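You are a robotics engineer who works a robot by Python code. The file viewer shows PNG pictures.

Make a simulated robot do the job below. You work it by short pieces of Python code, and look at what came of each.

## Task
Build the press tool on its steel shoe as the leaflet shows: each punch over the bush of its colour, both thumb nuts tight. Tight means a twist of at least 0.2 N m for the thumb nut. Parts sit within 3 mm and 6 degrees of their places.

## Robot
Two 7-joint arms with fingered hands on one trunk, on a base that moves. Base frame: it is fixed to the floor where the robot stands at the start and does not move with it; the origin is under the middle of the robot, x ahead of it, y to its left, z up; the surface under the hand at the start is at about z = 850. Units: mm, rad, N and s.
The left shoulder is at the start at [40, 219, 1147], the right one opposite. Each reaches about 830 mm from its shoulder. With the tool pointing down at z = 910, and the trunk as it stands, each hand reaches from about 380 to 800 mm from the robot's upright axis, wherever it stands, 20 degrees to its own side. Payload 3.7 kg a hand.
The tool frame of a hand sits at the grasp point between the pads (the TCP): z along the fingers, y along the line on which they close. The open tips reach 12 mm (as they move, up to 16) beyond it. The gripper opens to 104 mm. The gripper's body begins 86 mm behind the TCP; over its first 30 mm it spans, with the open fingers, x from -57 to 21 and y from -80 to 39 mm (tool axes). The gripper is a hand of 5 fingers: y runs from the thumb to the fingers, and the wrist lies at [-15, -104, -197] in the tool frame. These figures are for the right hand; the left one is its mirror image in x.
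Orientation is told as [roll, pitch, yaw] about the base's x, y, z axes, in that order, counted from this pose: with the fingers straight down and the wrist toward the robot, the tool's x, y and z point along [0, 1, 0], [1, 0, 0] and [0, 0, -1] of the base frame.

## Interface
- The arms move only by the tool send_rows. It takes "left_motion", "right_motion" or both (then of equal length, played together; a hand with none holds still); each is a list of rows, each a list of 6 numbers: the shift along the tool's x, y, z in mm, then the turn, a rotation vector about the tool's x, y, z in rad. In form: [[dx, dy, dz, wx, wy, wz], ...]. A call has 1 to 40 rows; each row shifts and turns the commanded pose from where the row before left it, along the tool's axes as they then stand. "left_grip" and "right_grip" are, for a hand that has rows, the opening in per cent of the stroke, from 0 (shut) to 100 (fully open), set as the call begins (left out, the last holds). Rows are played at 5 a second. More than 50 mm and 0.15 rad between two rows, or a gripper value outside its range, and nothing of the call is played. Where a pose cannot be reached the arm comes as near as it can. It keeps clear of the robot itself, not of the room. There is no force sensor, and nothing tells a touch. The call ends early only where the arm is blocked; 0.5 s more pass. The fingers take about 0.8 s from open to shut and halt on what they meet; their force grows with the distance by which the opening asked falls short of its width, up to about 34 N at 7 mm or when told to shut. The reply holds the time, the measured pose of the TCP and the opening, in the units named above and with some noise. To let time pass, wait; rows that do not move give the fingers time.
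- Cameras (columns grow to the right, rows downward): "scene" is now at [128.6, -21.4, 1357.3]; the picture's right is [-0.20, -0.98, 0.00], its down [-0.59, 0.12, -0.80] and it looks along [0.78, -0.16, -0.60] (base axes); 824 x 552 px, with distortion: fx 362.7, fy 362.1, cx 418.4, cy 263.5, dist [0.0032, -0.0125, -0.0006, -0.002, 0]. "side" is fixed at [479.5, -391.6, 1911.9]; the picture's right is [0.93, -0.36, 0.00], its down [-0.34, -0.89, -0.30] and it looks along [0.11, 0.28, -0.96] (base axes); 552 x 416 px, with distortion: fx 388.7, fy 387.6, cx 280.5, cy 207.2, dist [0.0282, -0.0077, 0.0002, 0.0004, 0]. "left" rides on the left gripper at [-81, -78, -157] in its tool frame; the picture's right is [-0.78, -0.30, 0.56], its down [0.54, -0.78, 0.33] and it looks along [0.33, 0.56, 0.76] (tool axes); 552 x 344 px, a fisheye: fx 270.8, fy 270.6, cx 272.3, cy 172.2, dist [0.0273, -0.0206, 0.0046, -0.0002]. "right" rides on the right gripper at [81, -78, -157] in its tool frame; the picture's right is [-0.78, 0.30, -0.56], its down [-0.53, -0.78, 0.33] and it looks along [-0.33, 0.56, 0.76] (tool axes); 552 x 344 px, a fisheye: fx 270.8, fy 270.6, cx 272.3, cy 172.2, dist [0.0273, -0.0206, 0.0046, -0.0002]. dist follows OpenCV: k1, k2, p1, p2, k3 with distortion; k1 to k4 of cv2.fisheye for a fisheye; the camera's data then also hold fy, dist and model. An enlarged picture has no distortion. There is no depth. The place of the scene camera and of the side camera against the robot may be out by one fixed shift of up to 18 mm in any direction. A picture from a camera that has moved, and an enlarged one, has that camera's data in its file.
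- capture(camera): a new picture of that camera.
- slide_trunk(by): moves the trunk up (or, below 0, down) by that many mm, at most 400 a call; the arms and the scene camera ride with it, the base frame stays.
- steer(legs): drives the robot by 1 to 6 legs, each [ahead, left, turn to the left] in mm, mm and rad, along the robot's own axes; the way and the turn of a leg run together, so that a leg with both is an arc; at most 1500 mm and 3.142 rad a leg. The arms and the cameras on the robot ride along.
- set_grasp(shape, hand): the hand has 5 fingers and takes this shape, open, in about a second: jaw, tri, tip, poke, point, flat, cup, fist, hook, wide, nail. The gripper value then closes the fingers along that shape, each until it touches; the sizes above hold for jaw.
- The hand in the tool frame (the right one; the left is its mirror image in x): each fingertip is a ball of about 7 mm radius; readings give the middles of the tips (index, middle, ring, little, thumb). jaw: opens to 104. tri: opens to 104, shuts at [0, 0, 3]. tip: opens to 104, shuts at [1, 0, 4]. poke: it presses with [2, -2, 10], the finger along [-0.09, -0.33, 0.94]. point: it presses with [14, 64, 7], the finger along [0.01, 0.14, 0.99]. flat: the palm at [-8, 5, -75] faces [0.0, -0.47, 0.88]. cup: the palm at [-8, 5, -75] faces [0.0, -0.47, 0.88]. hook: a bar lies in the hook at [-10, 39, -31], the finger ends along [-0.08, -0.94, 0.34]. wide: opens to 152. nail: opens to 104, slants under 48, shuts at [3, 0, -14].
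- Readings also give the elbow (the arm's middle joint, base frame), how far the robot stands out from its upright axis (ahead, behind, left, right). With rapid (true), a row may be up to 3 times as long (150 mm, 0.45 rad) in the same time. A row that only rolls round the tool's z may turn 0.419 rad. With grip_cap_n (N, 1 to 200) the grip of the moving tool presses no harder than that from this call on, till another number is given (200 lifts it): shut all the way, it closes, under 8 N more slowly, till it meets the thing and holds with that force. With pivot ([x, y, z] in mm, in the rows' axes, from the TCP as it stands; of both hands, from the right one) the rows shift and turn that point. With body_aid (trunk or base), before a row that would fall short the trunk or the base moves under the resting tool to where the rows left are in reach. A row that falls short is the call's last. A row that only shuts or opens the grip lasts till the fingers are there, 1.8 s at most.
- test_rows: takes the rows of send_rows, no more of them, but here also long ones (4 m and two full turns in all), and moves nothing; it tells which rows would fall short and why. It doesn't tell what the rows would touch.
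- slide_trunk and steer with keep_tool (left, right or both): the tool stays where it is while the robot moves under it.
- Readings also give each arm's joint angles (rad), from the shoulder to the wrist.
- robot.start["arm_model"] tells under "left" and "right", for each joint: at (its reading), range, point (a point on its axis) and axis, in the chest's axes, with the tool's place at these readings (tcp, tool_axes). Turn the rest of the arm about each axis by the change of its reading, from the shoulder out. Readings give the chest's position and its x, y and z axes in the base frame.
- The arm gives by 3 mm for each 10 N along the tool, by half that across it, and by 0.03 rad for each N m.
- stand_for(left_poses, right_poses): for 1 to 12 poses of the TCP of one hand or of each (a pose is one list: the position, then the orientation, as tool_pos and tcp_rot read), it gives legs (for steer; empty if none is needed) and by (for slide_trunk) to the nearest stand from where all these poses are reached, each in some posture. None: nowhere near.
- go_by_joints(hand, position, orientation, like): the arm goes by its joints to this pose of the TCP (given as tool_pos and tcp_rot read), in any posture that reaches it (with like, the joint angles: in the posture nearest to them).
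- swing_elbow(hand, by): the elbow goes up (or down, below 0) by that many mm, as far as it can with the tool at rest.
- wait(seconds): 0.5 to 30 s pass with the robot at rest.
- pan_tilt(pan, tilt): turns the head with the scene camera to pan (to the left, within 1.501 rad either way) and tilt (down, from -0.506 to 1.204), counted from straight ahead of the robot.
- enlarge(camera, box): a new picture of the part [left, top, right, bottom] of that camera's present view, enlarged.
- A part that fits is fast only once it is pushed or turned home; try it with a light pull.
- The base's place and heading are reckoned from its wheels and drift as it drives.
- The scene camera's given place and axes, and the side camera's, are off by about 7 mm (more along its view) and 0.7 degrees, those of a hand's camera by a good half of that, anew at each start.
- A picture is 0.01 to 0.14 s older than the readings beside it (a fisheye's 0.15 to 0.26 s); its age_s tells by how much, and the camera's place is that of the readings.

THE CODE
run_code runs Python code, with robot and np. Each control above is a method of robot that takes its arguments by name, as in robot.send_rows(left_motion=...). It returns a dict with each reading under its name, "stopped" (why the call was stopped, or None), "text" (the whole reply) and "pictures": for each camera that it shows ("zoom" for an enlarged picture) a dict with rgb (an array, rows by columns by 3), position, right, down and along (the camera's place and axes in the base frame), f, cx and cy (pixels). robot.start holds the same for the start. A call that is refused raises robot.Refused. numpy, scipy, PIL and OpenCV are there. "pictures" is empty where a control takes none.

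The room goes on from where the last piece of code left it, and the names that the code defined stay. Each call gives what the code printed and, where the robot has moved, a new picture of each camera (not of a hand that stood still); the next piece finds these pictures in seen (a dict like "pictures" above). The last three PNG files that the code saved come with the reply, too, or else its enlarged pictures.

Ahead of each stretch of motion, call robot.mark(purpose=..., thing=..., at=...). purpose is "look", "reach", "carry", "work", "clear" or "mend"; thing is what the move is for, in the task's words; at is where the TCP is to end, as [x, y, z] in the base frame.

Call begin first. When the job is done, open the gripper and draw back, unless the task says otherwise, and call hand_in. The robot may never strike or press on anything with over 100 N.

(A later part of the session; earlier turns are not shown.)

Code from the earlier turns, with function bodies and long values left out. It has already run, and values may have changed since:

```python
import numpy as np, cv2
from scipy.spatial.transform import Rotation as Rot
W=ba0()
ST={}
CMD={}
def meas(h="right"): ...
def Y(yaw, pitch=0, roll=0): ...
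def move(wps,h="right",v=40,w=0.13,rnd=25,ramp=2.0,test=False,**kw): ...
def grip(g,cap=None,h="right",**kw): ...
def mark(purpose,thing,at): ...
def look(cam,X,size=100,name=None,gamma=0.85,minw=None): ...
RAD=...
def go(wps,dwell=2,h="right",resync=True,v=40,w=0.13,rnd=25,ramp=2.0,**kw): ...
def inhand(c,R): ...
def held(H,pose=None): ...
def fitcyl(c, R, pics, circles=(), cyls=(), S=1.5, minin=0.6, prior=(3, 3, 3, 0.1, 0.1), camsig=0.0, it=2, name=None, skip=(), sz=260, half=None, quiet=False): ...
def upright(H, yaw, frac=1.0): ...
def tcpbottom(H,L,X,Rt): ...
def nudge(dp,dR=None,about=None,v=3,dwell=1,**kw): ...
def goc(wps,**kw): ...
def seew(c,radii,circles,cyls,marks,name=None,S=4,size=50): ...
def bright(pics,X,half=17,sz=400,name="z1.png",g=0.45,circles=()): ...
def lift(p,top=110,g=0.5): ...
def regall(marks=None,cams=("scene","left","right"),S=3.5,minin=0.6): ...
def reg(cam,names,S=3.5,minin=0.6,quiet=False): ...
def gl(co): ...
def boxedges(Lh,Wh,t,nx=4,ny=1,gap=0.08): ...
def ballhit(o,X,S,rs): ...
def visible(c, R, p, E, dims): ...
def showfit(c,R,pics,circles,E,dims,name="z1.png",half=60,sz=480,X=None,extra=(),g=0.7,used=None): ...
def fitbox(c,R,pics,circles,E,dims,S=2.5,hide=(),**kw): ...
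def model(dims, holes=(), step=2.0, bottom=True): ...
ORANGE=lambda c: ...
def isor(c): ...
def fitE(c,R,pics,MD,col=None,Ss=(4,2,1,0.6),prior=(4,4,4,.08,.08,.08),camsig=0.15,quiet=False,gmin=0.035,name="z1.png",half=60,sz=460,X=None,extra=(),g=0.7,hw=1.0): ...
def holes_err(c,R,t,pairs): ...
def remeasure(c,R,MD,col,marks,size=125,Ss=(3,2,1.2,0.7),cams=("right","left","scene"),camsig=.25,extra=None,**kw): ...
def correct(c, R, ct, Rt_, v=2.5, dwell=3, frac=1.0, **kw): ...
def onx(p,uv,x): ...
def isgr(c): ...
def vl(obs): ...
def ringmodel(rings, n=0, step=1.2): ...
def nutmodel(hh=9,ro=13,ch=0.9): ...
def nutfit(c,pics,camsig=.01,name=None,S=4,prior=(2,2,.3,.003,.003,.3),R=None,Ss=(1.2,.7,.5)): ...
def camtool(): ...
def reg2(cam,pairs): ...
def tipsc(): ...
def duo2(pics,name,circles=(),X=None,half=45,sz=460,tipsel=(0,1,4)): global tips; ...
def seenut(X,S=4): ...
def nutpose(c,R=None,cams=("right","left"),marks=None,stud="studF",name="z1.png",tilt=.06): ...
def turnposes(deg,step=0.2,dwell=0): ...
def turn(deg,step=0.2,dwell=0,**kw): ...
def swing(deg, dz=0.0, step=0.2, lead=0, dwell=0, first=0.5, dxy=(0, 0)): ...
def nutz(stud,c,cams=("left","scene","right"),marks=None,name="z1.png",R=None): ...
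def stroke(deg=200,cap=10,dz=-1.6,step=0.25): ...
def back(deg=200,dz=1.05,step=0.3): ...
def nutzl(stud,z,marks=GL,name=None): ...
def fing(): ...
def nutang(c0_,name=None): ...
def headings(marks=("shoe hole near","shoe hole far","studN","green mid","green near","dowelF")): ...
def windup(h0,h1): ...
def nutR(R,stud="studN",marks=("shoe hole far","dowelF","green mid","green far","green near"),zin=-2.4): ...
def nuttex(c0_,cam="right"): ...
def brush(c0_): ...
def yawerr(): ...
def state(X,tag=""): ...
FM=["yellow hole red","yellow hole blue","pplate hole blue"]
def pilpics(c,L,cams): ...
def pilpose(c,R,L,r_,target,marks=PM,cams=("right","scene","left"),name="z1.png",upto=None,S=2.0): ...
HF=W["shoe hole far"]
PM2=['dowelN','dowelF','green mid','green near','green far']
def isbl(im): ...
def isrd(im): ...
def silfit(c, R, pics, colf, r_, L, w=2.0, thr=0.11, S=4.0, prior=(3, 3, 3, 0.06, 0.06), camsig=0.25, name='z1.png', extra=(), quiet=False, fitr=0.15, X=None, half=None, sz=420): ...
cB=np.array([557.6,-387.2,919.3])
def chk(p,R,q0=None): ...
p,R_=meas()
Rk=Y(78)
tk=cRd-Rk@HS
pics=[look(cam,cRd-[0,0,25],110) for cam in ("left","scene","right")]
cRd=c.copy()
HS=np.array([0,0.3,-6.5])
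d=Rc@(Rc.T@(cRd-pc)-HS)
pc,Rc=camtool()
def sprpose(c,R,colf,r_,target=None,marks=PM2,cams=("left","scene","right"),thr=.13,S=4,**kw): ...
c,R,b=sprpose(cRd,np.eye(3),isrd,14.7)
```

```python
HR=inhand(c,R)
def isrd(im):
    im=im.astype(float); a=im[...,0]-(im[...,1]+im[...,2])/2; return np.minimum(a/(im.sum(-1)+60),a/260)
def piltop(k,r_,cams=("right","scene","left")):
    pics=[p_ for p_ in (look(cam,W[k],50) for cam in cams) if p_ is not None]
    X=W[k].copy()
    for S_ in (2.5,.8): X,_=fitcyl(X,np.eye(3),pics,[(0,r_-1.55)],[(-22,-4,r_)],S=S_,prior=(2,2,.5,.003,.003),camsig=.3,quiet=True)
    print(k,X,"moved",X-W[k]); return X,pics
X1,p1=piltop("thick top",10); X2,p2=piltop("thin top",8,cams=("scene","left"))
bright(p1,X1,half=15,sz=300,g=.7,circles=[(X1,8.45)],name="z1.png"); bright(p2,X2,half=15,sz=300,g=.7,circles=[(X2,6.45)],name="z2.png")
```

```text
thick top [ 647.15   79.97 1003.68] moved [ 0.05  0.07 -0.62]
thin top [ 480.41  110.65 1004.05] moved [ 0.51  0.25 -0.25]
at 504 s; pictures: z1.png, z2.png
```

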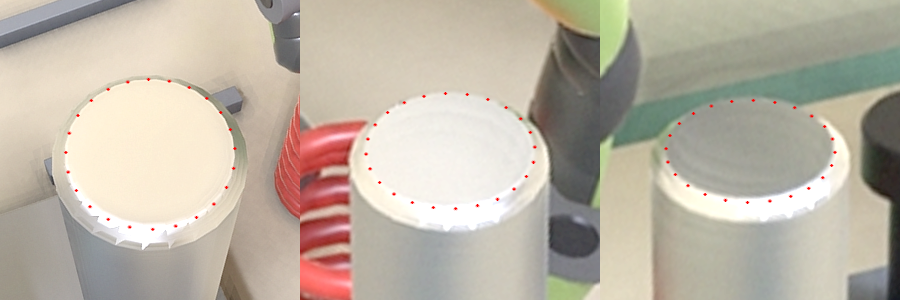

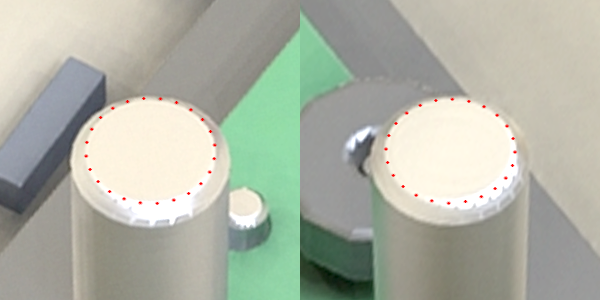

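```python
W["thick top"]=np.array([647.1,79.95,1004.0]); W["thin top"]=np.array([480.1,110.5,1004.1]); RAD["thick top"]=8.45; RAD["thin top"]=6.45
PM3=PM2+["thin top","thick top"]
TK=W["thick top"]; Rt=upright(HR,76,frac=0.5)
mark("carry","red spring",np.array([647.1,80,938.]))
p,R_=meas()
go([(p+[0,0,40],R_),(tcpbottom(HR,60,np.array([712,104,1030.]),Rt),Rt),(tcpbottom(HR,60,TK+[0,0,26],Rt),Rt),(tcpbottom(HR,60,TK+[0,0,9],Rt),Rt)],v=26,rnd=18,dwell=4); fing()
c,R=held(HR); c,R,b=sprpose(c,R,isrd,14.7,TK,marks=PM3); HR=inhand(c,R)
```

```text
right t 507.0 pos [ 645.6   78.7 1067.9] rpy [ 0.29  0.34 76.2 ] err [-2.58 -0.74  0.19] [-0.02 -0.04  0.2 ] w 22.5 elb [529.8, -296.5, 1224.6] q [ 1.57  0.91 -1.42  1.71  1.63 -1.08 -0.06]
   tips [[9.5, 17.5, 3.7], [-9.0, 17.2, 4.4], [-0.4, -19.4, 3.0]] skew 1.0
reg left [ 2.7 -1.  -0.7  1.7 -6.3 -2.1] green mid:0.03 green near:0.06 green far:0.03 dowelN:0.80 dowelF:0.06 thin top:0.08
reg scene [ 1.3  0.5 -0.8  0.9 -0.3 -0.3] green mid:0.05 green near:0.04 green far:0.08 thin top:0.19 thick top:0.12
reg right [ 0.6 -0.7 -0.2 -1.5  1.3  0.9] green mid:0.08 green near:0.25 green far:0.07 thin top:0.08 dowelN:0.13 dowelF:0.71
silfit top [ 645.81   79.35 1072.01] tilt [-0.1  -0.18] dr 0.02 sd [0.36 0.19 0.32] inl ['231/241', '240/254', '247/253'] cam [ 0.1 -0.   0.3 -0.1 -0.  -0.  -0.1  0.1 -0.3]
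  top in hand (cam) [ 0.34 -0.59 -4.88] bottom [ 645.92   79.54 1012.01] ('minus target', array([-1.18, -0.41,  8.01]))
at 507 s; pictures: scene, right, side, z1.png
```

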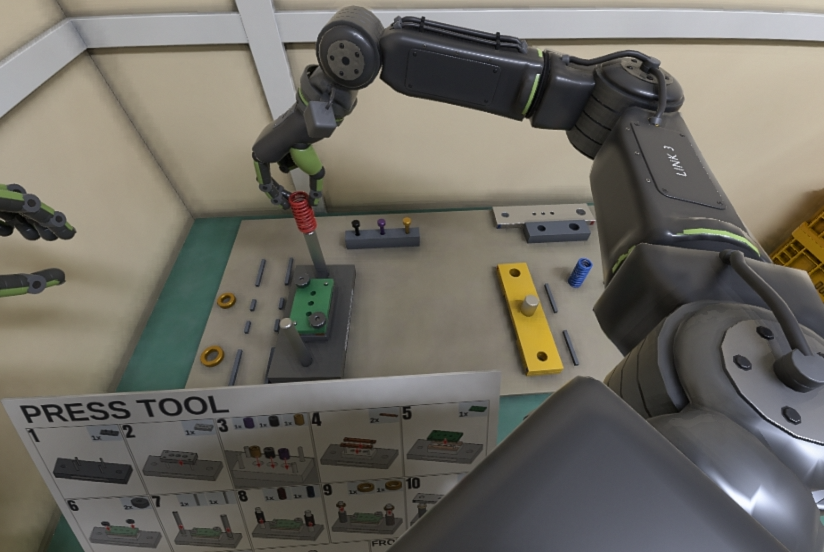

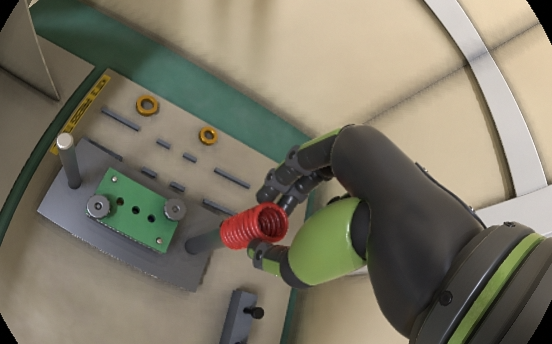

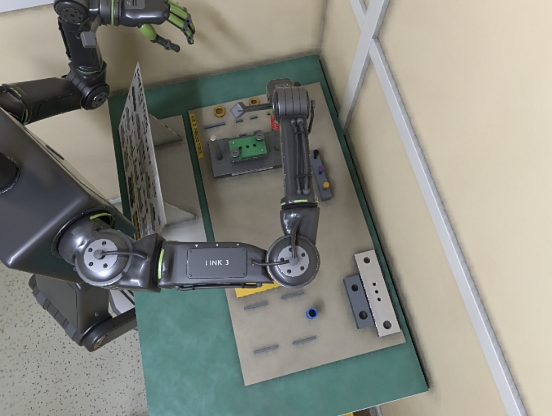

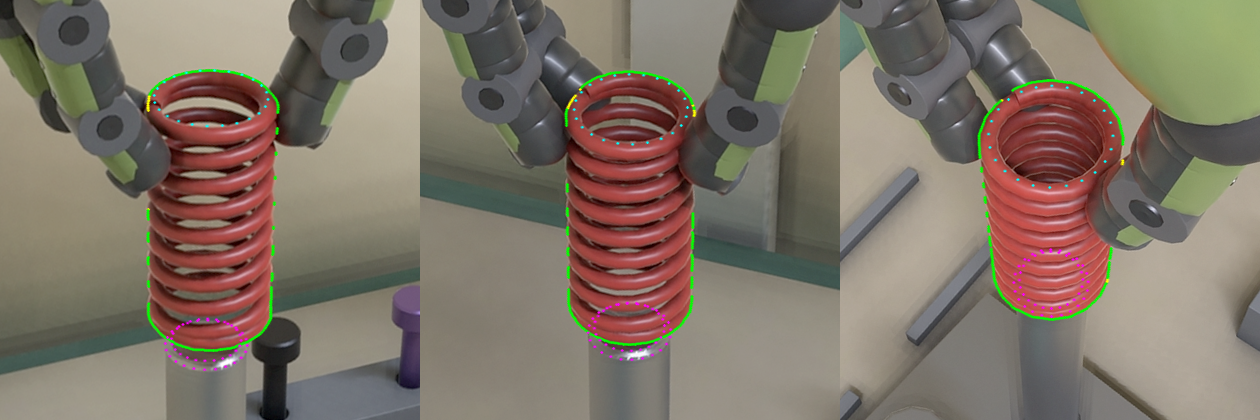

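```python
e=b-TK; p0,R0_=CMD["right"]
goc([(p0+[-e[0]*.8,-e[1]*.8,-5],R0_),(p0+[-e[0]*.8,-e[1]*.8,-24],R0_)],v=4,rnd=2,ramp=1,dwell=3); fing()
c,R=held(HR); c,R,b=sprpose(c,R,isrd,14.7,TK,marks=PM2+["thin top"])
```

```text
right t 509.3 pos [ 647.8   79.6 1045. ] rpy [ 0.29  0.34 76.2 ] err [-1.33 -0.17  1.29] [-0.02 -0.04  0.2 ] w 21.7 elb [530.5, -295.5, 1219.1] q [ 1.53  0.91 -1.45  1.71  1.6  -1.02 -0.07]
   tips [[9.5, 17.5, 3.7], [-9.0, 17.2, 4.4], [-0.4, -19.4, 3.0]] skew 1.0
reg left [ 1.3 -1.  -1.2  2.  -4.9 -2.6] green mid:0.07 green near:0.05 green far:0.02 dowelF:0.10 thin top:0.09
reg scene [ 0.9  0.4 -0.   0.7 -0.2 -0.7] green mid:0.03 green near:0.09 green far:0.04 dowelN:0.38 thin top:0.15
reg right [ 0.4 -0.5 -0.6 -1.9  0.5  1.3] green mid:0.14 green near:0.18 green far:0.08 thin top:0.06 dowelN:0.19 dowelF:0.67
silfit top [ 647.55   79.41 1049.94] tilt [ 0.09 -1.39] dr 0.02 sd [0.36 0.18 0.33] inl ['221/233', '239/256', '238/246'] cam [-0.  -0.1 -0.   0.1 -0.   0.2 -0.1  0.1 -0.2]
  top in hand (cam) [ 0.54 -1.38 -5.13] bottom [647.46  80.87 989.96] ('minus target', array([  0.36,   0.92, -14.04]))
at 509 s; pictures: scene, right, side, z1.png
```

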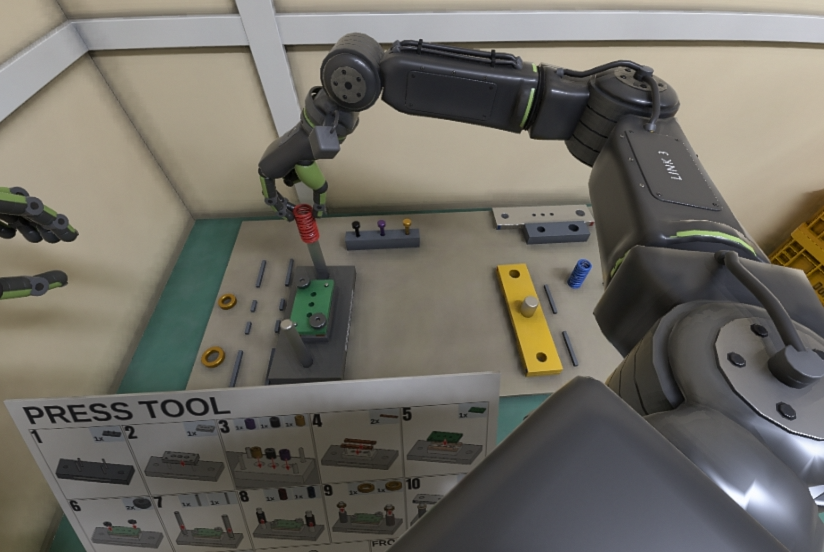

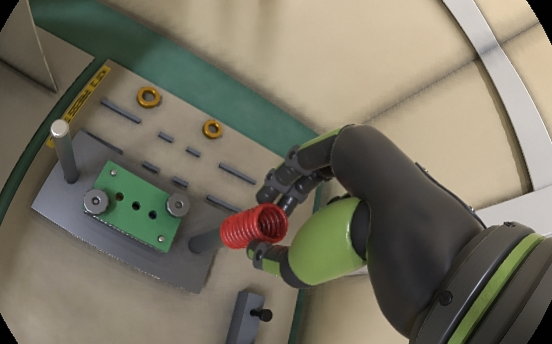

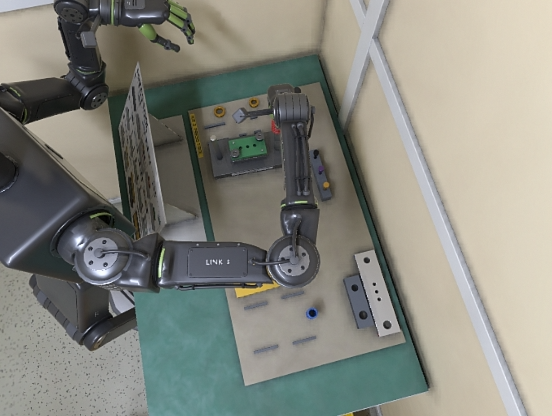

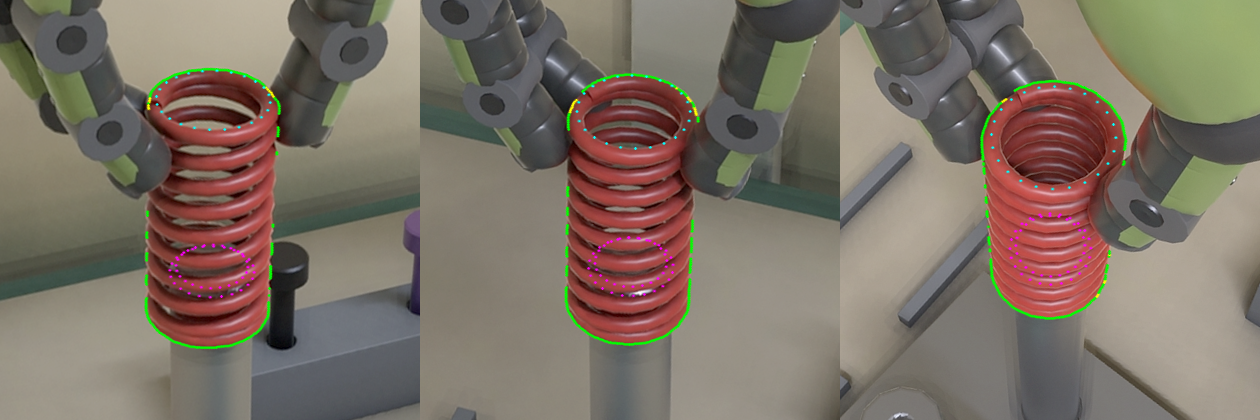

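```python
pc,Rc=camtool(); X=pc+Rc@np.array([0.5,-1,-65.])
bright([look(cam,X,130) for cam in ("left","scene","right")],X,half=55,sz=460,g=.6,circles=[(X,10),(X+[0,0,10],10),(X-[0,0,20],10)])
```

```text
at 509 s; pictures: z1.png
```

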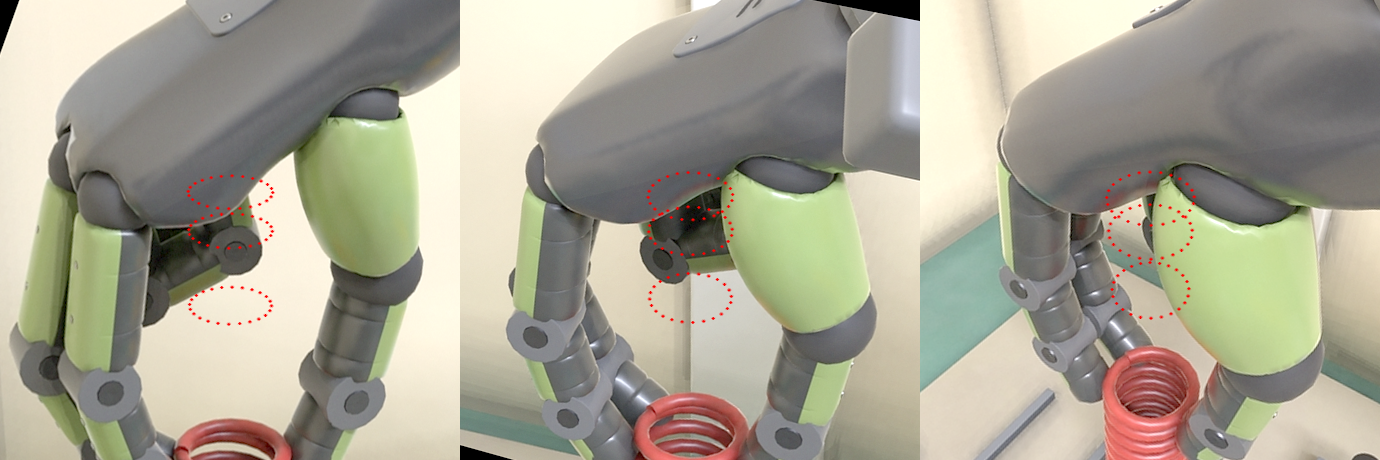

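```python
nudge([-0.3,0.6,-(b[2]-884.3-5)],v=12,dwell=3); fing()
c,R=held(HR); c,R,b=sprpose(c,R,isrd,14.7,HF,marks=PM2+["thin top"])
bright([look(cam,TK,110) for cam in ("left","scene","right")],TK,half=45,sz=400,g=.6,circles=[(TK,8.45)],name="z2.png")
```

```text
right t 512.0 pos [646.8  80.  943.9] rpy [ 0.29  0.34 76.32] err [-2.03 -0.37  0.85] [-0.02 -0.04  0.32] w 21.7 elb [529.4, -292.8, 1178.1] q [ 1.35  0.9  -1.52  1.68  1.48 -0.82 -0.1 ]
   tips [[9.5, 17.5, 3.7], [-9.0, 17.2, 4.4], [-0.4, -19.4, 3.0]] skew 1.0
reg left [ 0.6 -2.3 -0.5  0.4 -2.3 -0.1] green mid:0.04 green near:0.06 green far:0.06 dowelN:0.09 thin top:0.07
reg scene [ 0.9  0.4 -0.   0.8 -0.2 -0.6] green mid:0.06 green near:0.07 green far:0.02 dowelN:0.33 thin top:0.16
reg right [ 1.1 -0.4 -0.3  1.7  1.9 -0.5] green mid:0.13 green near:0.22 green far:0.04 thin top:0.09 dowelN:0.15 dowelF:0.49
silfit top [645.94  79.23 948.7 ] tilt [-0.38 -1.34] dr -0.05 sd [0.39 0.2  0.53] inl ['83/104', '127/168', '187/194'] cam [-0.  -0.1  0.  -0.  -0.1  0.   0.1  0.1 -0. ]
  top in hand (cam) [ 0.26 -2.15 -5.43] bottom [646.34  80.63 888.72] ('minus target', array([-0.75,  0.72,  4.47]))
at 512 s; pictures: scene, right, side, z1.png, z2.png
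```

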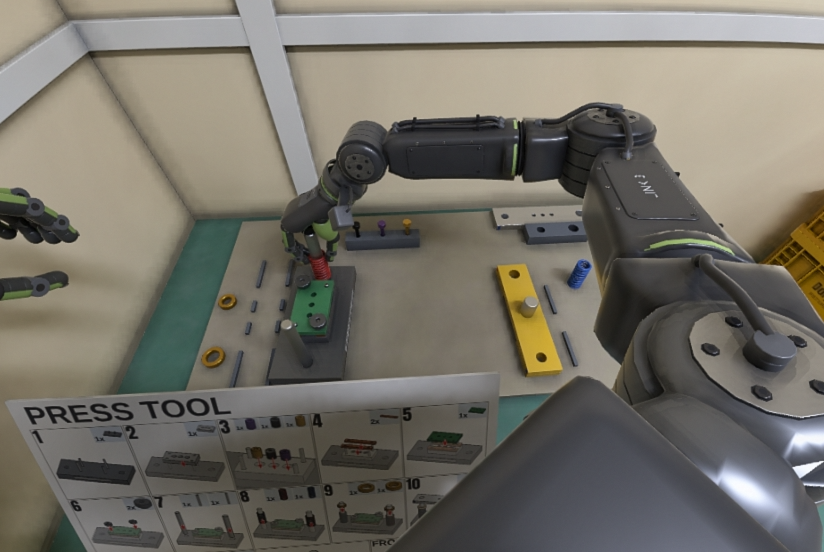

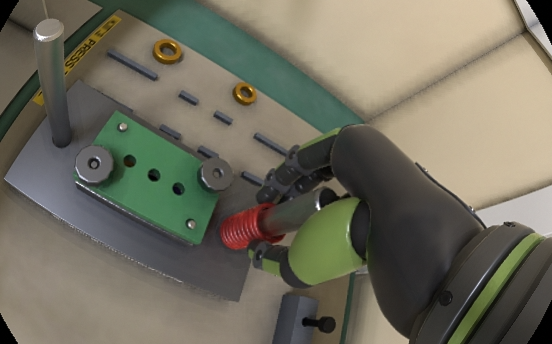

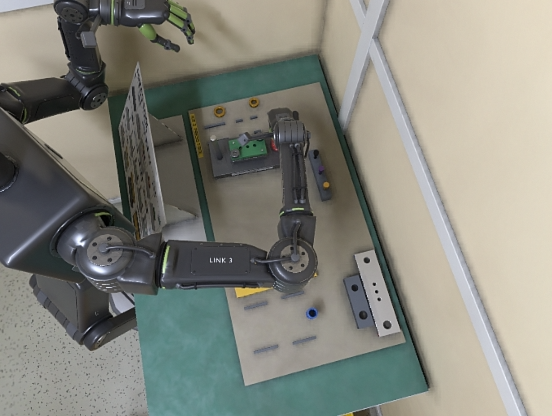

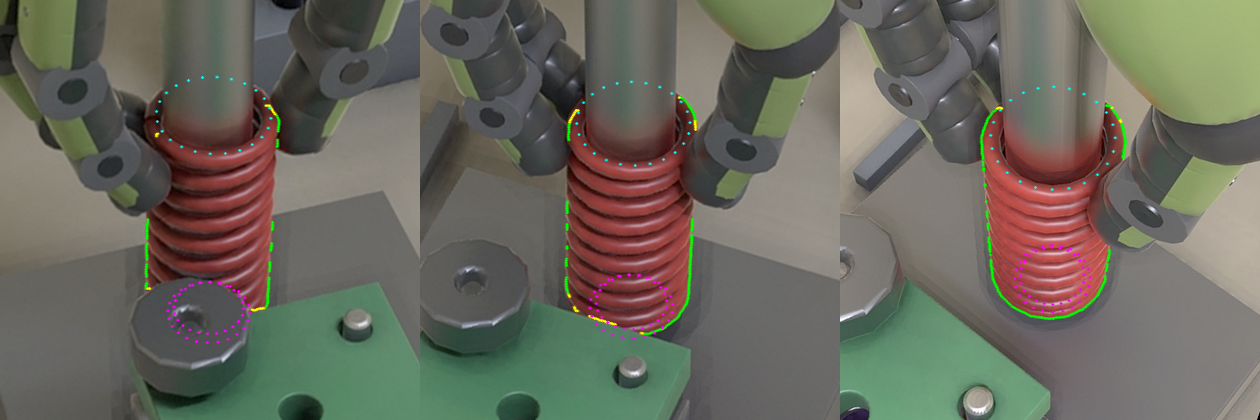

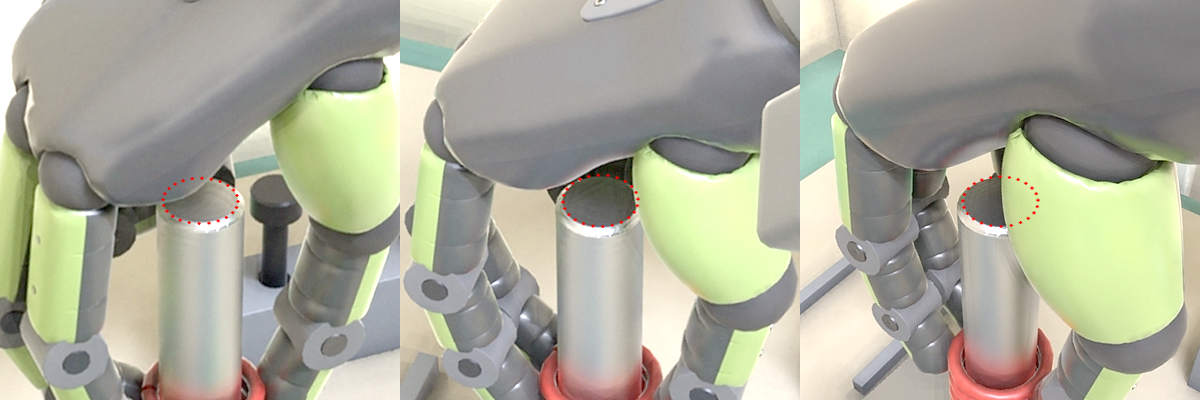

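```python
nudge([0.5,0,-4.3],v=3,dwell=1)
p,R_=meas()
mark("clear","red spring",p+[0,0,90])
grip(36,20)
Rk=Y(72); HS=np.array([0.3,0,-6.5]); tk=cB-Rk@HS
mark("reach","blue spring",tk)
path=[(p+[0,0,100],R_),(np.array([600,-150,1020.]),Rk),(tk+[0,0,62],Rk),(tk+[0,0,24],Rk)]
print(chk(tk,Rk))
go(path,v=40,rnd=15,dwell=3); fing()
c,R,b=sprpose(cB,np.eye(3),isbl,12.6,marks=FM,cams=("scene","right"),thr=.11,prior=(3,3,.3,.002,.002))
```

```text
right t 513.2 pos [648.5  79.2 940. ] rpy [ 0.34  0.34 76.15] err [-0.83 -1.17  1.25] [-0.01  0.01  0.15] w 21.0 elb [525.7, -293.0, 1177.9] q [ 1.34  0.89 -1.52  1.67  1.48 -0.81 -0.1 ]
right t 514.5 pos [648.4  79.  939.6] rpy [ 0.4   0.34 76.26] err [-0.93 -1.37  0.85] [0.   0.07 0.26] w 36.5 elb [525.7, -293.0, 1177.9] q [ 1.34  0.89 -1.52  1.68  1.48 -0.81 -0.1 ]
(array([ 1.63,  2.  , -2.01,  1.6 ,  2.24, -1.02, -1.5 ]), (108, 168, 883), np.float64(0.0))
right t 518.8 pos [ 557.  -385.1  934.3] rpy [-0.23 -0.23 72.08] err [-0.89  2.19 -2.5 ] [ 0.15 -0.29  0.08] w 36.5 elb [259.8, -495.5, 1232.8] q [ 1.47  2.01 -1.82  1.66  2.28 -1.05 -1.46]
   tips [[8.3, 25.8, 3.4], [-9.6, 25.6, 3.8], [-0.6, -26.7, 2.7]] skew -0.1
reg scene [-0.   0.1  0.  -0.3  0.2  0.4] yellow hole red:0.03 yellow hole blue:0.01 pplate hole blue:0.02
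reg right [-1.2 -1.5  0.1  1.3 -0.5 -1. ] yellow hole red:0.02 yellow hole blue:0.01
silfit top [ 557.64 -387.26  919.49] tilt [ 0.24 -0.01] dr -0.07 sd [0.24 0.21 0.24] inl ['238/254', '200/205'] cam [ 0.  0.  0. -0. -0. -0.]
  top in hand (cam) [-1.39 -2.88 12.86] bottom [ 557.39 -387.24  859.49]
at 519 s; pictures: scene, right, side, z1.png
```

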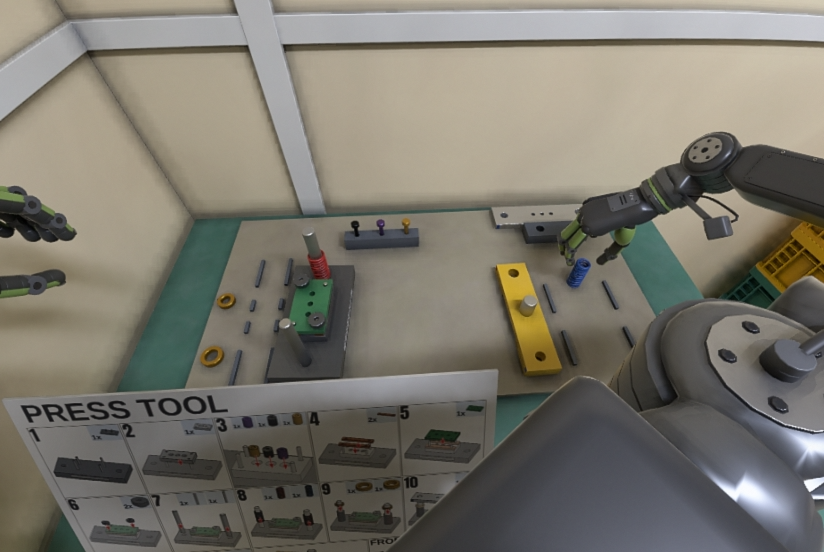

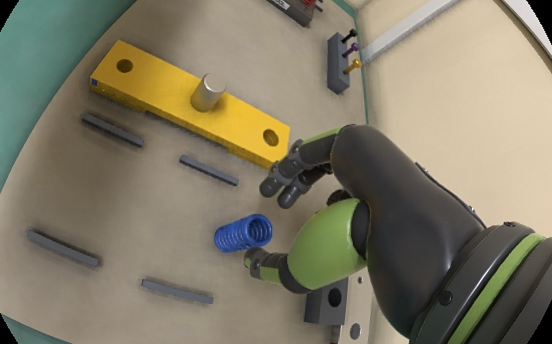

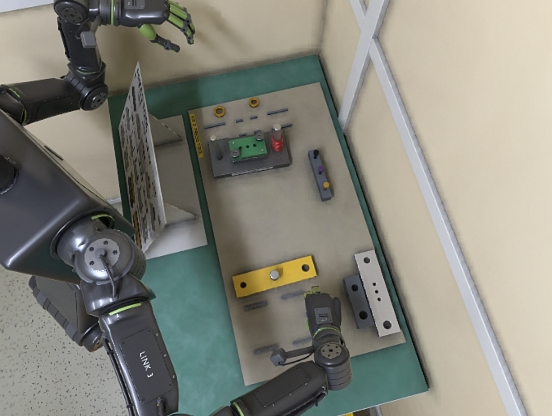

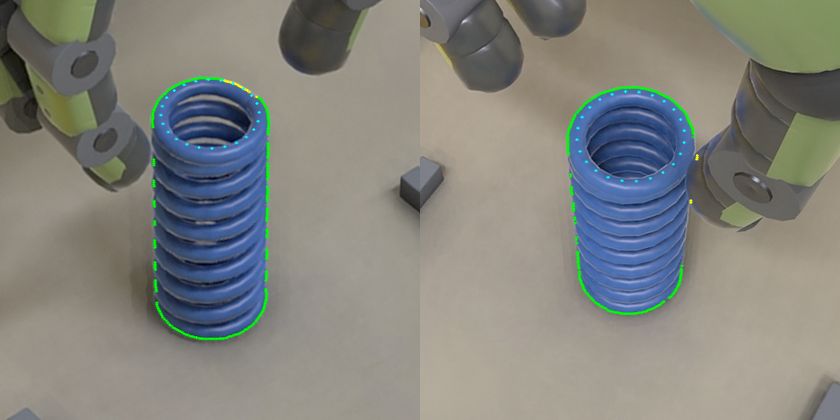

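```python
cB=c.copy(); pc,Rc=camtool(); HS=np.array([0.2,-0.3,-7.])
d=Rc@(Rc.T@(cB-pc)-HS); d[:2]*=0.85; print(d)
p0,R0_=CMD["right"]
goc([(p0+[d[0],d[1],-6],R0_),(p0+d,R0_)],v=6,rnd=3,ramp=1,dwell=3)
c,R,b=sprpose(cB,np.eye(3),isbl,12.6,marks=FM,cams=("scene","right"),thr=.11,prior=(3,3,.3,.002,.002))
```

```text
[  0.7   -2.45 -19.86]
right t 520.5 pos [ 558.9 -388.3  916.3] rpy [-0.23 -0.23 72.08] err [ 0.32  1.45 -0.64] [ 0.15 -0.29  0.08] w 36.5 elb [267.4, -499.5, 1226.4] q [ 1.48  2.   -1.88  1.63  2.3  -1.01 -1.51]
reg scene [-0.   0.1  0.1 -0.3  0.1  0.4] yellow hole red:0.02 yellow hole blue:0.01 pplate hole blue:0.01
reg right [ 0.3 -1.   0.4  0.7  0.4 -0.2] yellow hole red:0.01 yellow hole blue:0.01
silfit top [ 557.54 -387.23  919.69] tilt [0.09 0.06] dr -0.06 sd [0.25 0.21 0.24] inl ['195/212', '206/208'] cam [ 0.1  0.   0.  -0.1 -0.  -0. ]
  top in hand (cam) [-0.01 -1.   -4.63] bottom [ 557.44 -387.28  859.69]
at 521 s; pictures: scene, right, side, z1.png
```

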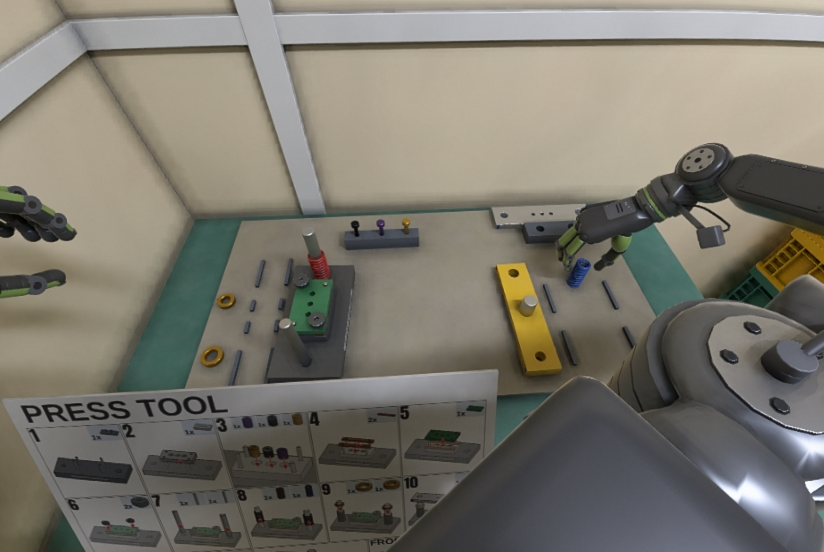

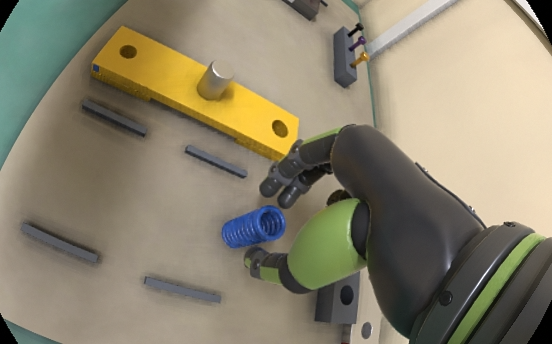

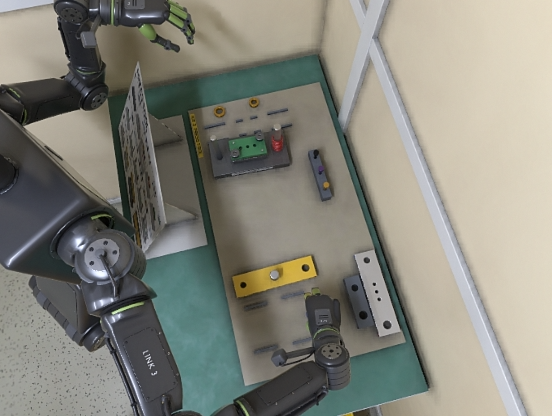

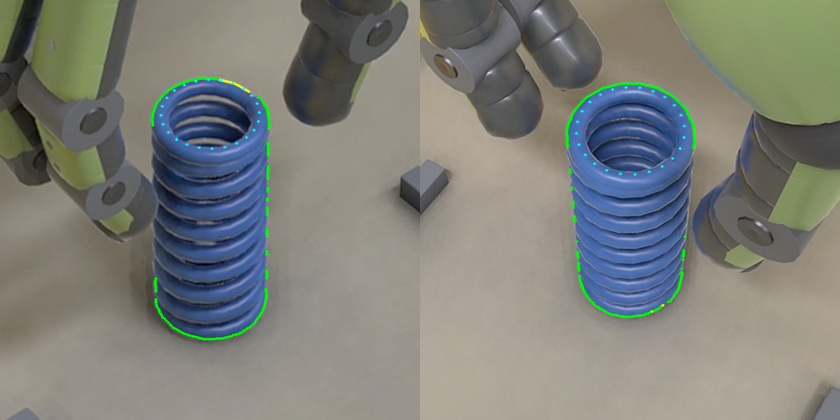

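```python
nudge([0,0,-2.2],v=2,dwell=5,grip=0,cap=7); fing()
c,R,b=sprpose(cB,np.eye(3),isbl,12.6,marks=FM,cams=("scene","right"),thr=.11); HB=inhand(c,R)
TN=W["thin top"]; Rt=upright(HB,95,frac=.5)
path=[(meas()[0]+[0,0,45],meas()[1]),(tcpbottom(HB,60,np.array([540,-80,1022.]),Y(85)),Y(85)),(tcpbottom(HB,60,TN+[0,0,26],Rt),Rt),(tcpbottom(HB,60,TN+[0,0,9],Rt),Rt)]
for pp,RR in path[1:]: print(chk(pp,RR))
move(path,test=True,v=34)
```

```text
right t 523.1 pos [ 558.8 -387.5  913.7] rpy [-0.34 -0.23 72.08] err [ 0.22  2.25 -1.04] [ 0.11 -0.4   0.08] w 17.5 elb [267.4, -499.5, 1226.4] q [ 1.48  2.   -1.89  1.63  2.3  -1.01 -1.51]
   tips [[8.3, 14.8, 3.7], [-8.6, 15.9, 4.5], [0.0, -19.5, 2.9]] skew -0.2
reg scene [ 0.   0.1  0.  -0.3  0.2  0.3] yellow hole red:0.02 yellow hole blue:0.01 pplate hole blue:0.01
reg right [-1.1  0.2  0.1 -1.5  0.5  1.2] yellow hole red:0.47 yellow hole blue:0.06 pplate hole blue:0.08
silfit top [ 556.59 -388.92  919.81] tilt [-0.28 -0.45] dr 0.07 sd [0.39 0.24 0.42] inl ['127/166', '182/186'] cam [-0.  -0.1  0.1  0.   0.1 -0.1]
  top in hand (cam) [-0.68 -1.51 -5.57] bottom [ 556.88 -388.45  859.81] 
(array([ 1.77,  1.51, -1.65,  2.2 ,  1.88, -1.06, -0.37]), (108, 203, 1046), np.float64(0.0))
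(array([ 1.85,  0.84, -1.74,  2.13,  1.7 , -0.87,  0.09]), (105, 195, 1054), np.float64(0.0))
(array([ 1.79,  0.85, -1.73,  2.14,  1.63, -0.86,  0.1 ]), (102, 192, 1037), np.float64(0.0))
20 every row is in reach
right fingertips at the last pose, as now bent (base frame): [[470.0, 126.0, 1062.0], [488.0, 130.0, 1062.0], [506.0, 110.0, 1131.0], [518.0, 110.0, 1137.0], [482.0, 94.0, 1063.0]]
at 523 s; pictures: scene, right, side, z1.png
```

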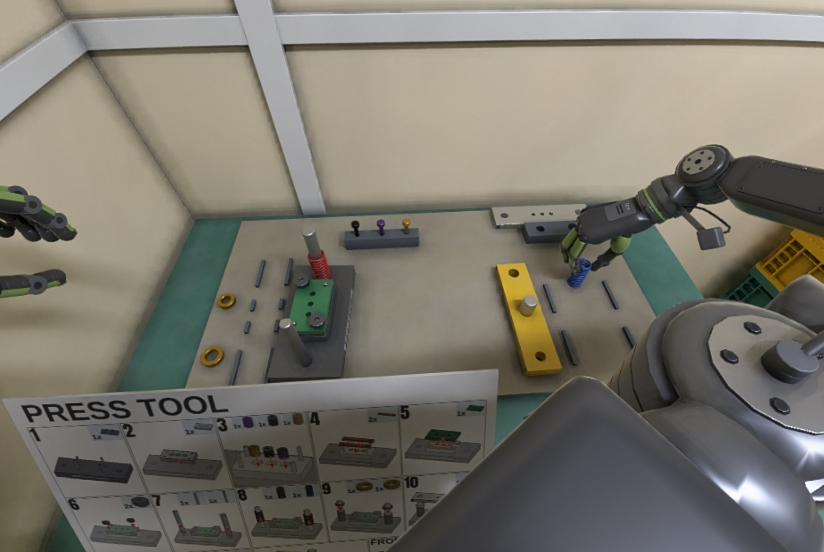

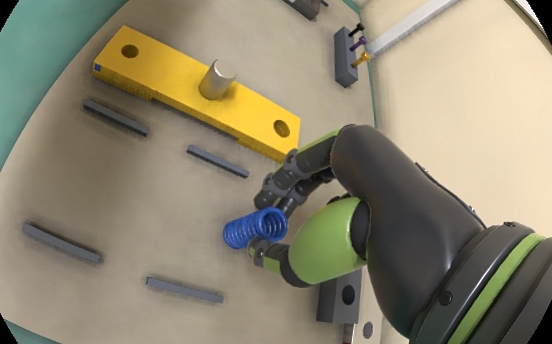

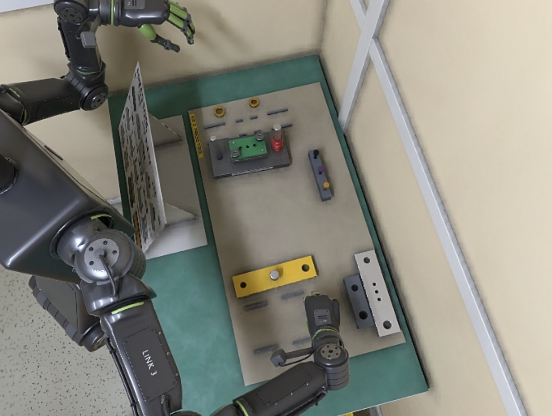

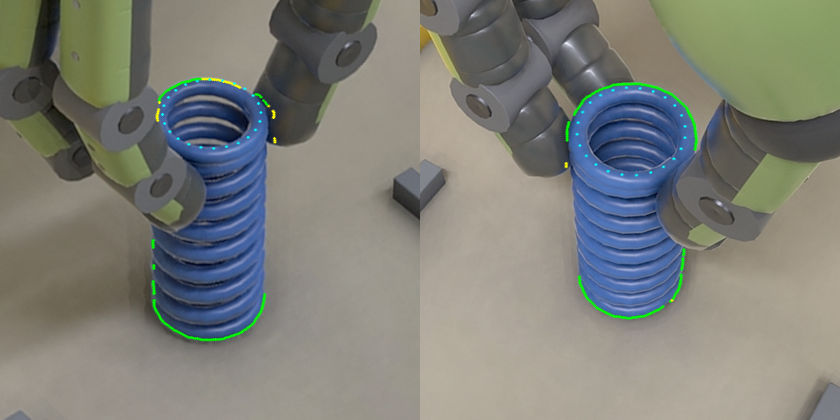

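```python
pl,Rl=meas("left"); print((pl+np.array(ST["left_fingertips"])@Rl.T).round())
assert (pl+np.array(ST["left_fingertips"])@Rl.T)[:,1].min()>215
mark("carry","blue spring",np.array([480,110.5,938.]))
go(path,v=34,rnd=20,dwell=4); fing()
def isbl(im):
    im=im.astype(float); a=im[...,2]-im[...,0]; return np.minimum(a/(im.sum(-1)+60),a/300)
c,R=held(HB); c,R,b=sprpose(c,R,isbl,12.6,TN,marks=PM2+["thick top"],thr=.11); HB=inhand(c,R)
```

```text
[[ 507.  267. 1172.]
 [ 511.  283. 1171.]
 [ 513.  299. 1171.]
 [ 513.  316. 1180.]
 [ 473.  278. 1152.]]
right t 528.6 pos [ 483.   112.2 1069.4] rpy [ 0.29  0.11 95.11] err [ 1.31 -0.29  2.43] [-0.01  0.4   0.11] w 16.7 elb [537.6, -278.4, 1217.4] q [ 1.52  0.84 -1.35  2.13  1.58 -1.1   0.1 ]
   tips [[8.3, 14.8, 3.7], [-9.5, 14.7, 4.2], [0.0, -19.5, 2.9]] skew -1.0
reg left [ 0.1 -1.2  1.   0.  -1.1 -1. ] green mid:0.04 green near:0.06 green far:0.06 dowelN:0.03
reg scene [ 0.6  0.1 -0.4 -1.7  1.2  6.5] green mid:0.07 green near:0.20 green far:0.14 dowelN:0.85 thick top:0.76
reg right [ 1.6 -1.9 -0.2  1.4 -0.2 -0.8] green mid:0.12 green near:0.14 green far:0.06 dowelN:0.12 dowelF:0.33 thick top:0.09
silfit top [ 485.1   112.76 1072.56] tilt [2.8  0.46] dr 0.08 sd [0.27 0.2  0.35] inl ['117/137', '170/190', '201/211'] cam [ 0.1 -0.2  0.2 -0.2  0.4  0.   0.1 -0.2 -0.2]
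  top in hand (cam) [-2.32 -2.17 -4.14] bottom [ 482.17  112.28 1012.63] ('minus target', array([2.07, 1.78, 8.53]))
at 529 s; pictures: scene, right, side, z1.png
```

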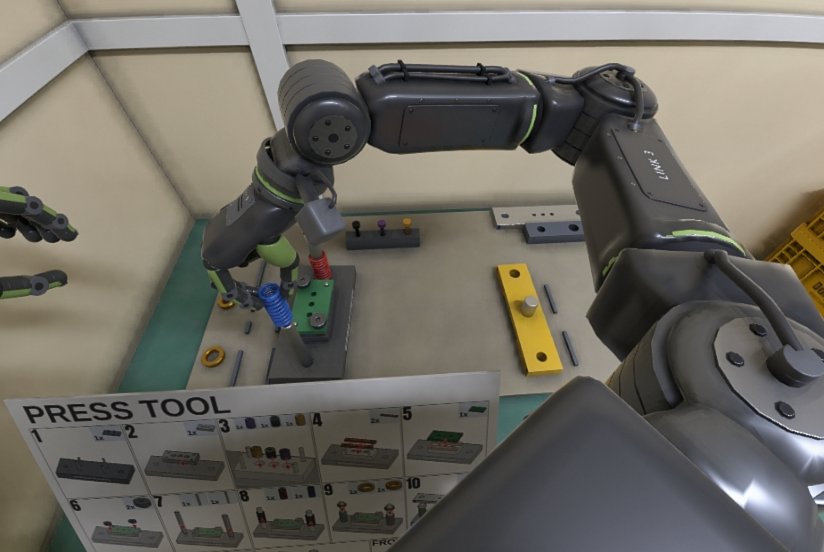

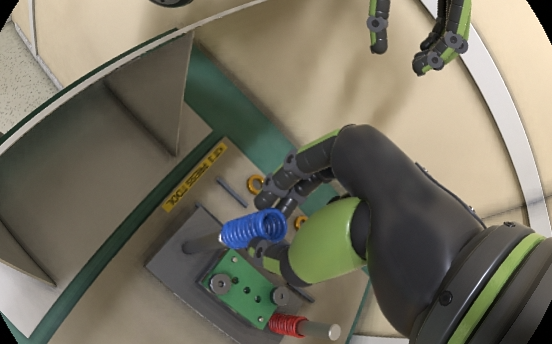

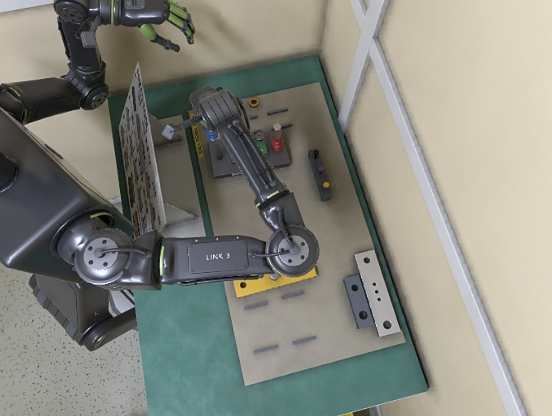

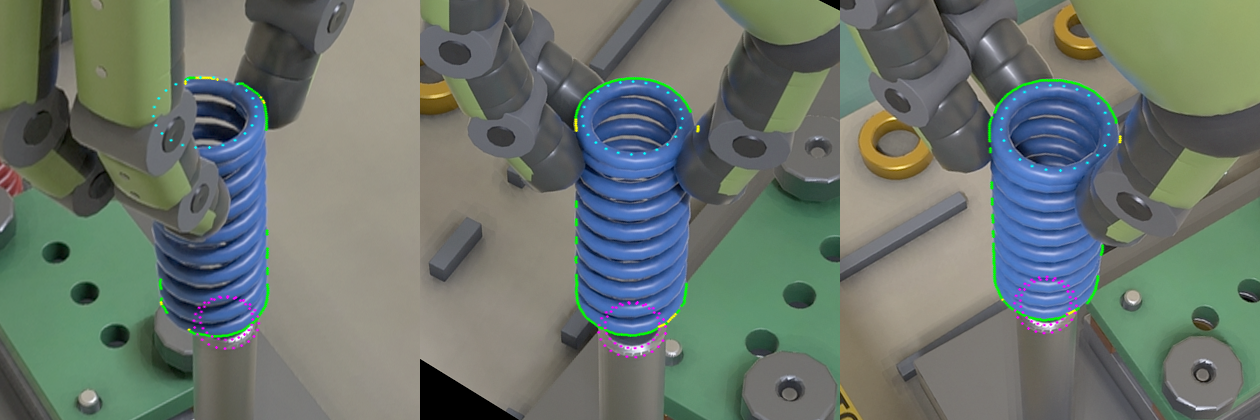

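```python
c,R,b=sprpose(c,R,isbl,12.6,TN,marks=['green mid','green near','green far','dowelN'],thr=.11); HB=inhand(c,R)
pics=[look(cam,TN,50) for cam in ("left","scene","right")]
X=TN.copy()
for S_ in (2.5,.8): X,_=fitcyl(X,np.eye(3),[look(cam,TN-[0,0,25],90) for cam in ("left","scene","right")],[],[(-50,-28,8),(-28,-8,8)],S=S_,prior=(2,2,.05,.003,.003),camsig=.3,quiet=True)
print(X, b-X)
```

```text
reg left [ 0.2 -1.3  1.  -0.  -1.1 -1. ] green mid:0.04 green near:0.06 green far:0.07 dowelN:0.04
reg scene [ 0.2 -0.   0.1 -0.3  1.   0.4] green mid:0.05 green near:0.10 green far:0.03 dowelN:1.00
reg right [ 1.4 -1.9 -0.1  1.   1.   0.2] green mid:0.08 green near:0.11 green far:0.06 dowelN:0.13
silfit top [ 485.03  112.81 1072.45] tilt [2.78 0.56] dr 0.06 sd [0.27 0.2  0.36] inl ['103/125', '173/185', '198/209'] cam [ 0.1 -0.1  0.2 -0.1  0.3  0.1  0.  -0.2 -0.2]
  top in hand (cam) [-2.24 -2.07 -4.14] bottom [ 482.11  112.22 1012.52] ('minus target', array([2.01, 1.72, 8.42]))
[ 480.5   110.59 1004.1 ] [1.61 1.63 8.42]
at 529 s; pictures: z1.png
```

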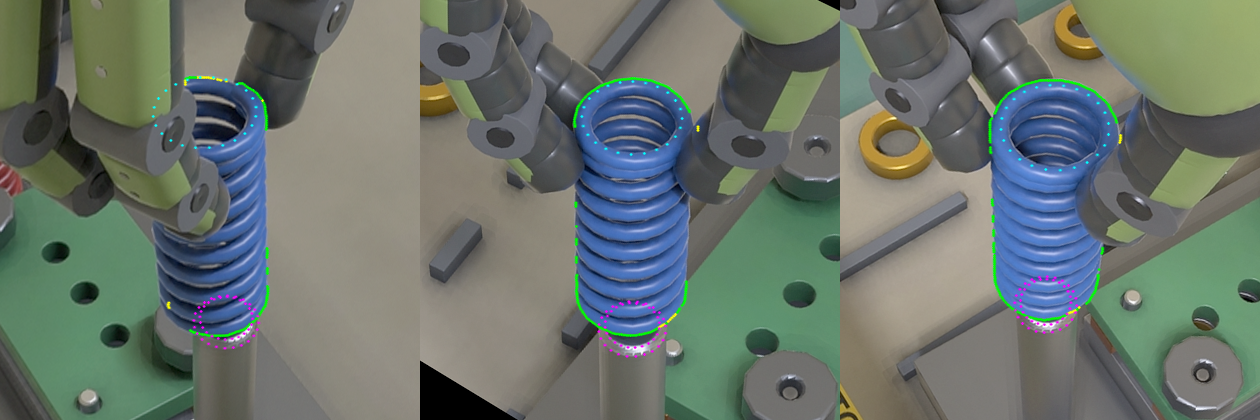

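```python
TN=np.array([480.4,110.55,1004.1]); W["thin top"]=TN.copy(); PM4=['green mid','green near','green far','dowelN']
e=b-TN; dR=Rot.from_rotvec(0.8*np.cross(R[:,2],[0,0,1.])).as_matrix()
nudge([-e[0]*.8,-e[1]*.8,-(e[2]-2.0)],dR=dR,about=b,v=3,dwell=3)
c,R=held(HB); c,R,b=sprpose(c,R,isbl,12.6,TN,marks=PM4,thr=.11); HB=inhand(c,R)
```

```text
right t 530.1 pos [ 477.5  109.6 1061.5] rpy [-2.06 -0.11 95.11] err [-0.61 -1.11  0.96] [-0.02  0.3   0.11] w 16.6 elb [536.2, -283.0, 1217.9] q [ 1.54  0.86 -1.4   2.18  1.51 -1.07  0.14]
reg left [ 0.  -1.2  0.9  0.  -1.3 -1. ] green mid:0.03 green near:0.06 green far:0.06 dowelN:0.03
reg scene [ 0.3  0.   0.   0.1  0.8 -0.6] green mid:0.04 green near:0.07 green far:0.08
reg right [ 0.5 -0.4 -0.   0.5  0.3  0.3] green mid:0.04 green near:0.14 green far:0.06 dowelN:0.12
silfit top [ 480.    109.58 1065.11] tilt [-0.61  0.03] dr 0.05 sd [0.27 0.2  0.35] inl ['104/125', '207/212', '196/208'] cam [ 0.1 -0.1  0.1  0.1  0.2  0.1 -0.1 -0.1 -0.2]
  top in hand (cam) [-1.84 -1.84 -4.14] bottom [ 480.65  109.55 1005.12] ('minus target', array([ 0.25, -1.  ,  1.02]))
at 530 s; pictures: scene, right, side, z1.png
```

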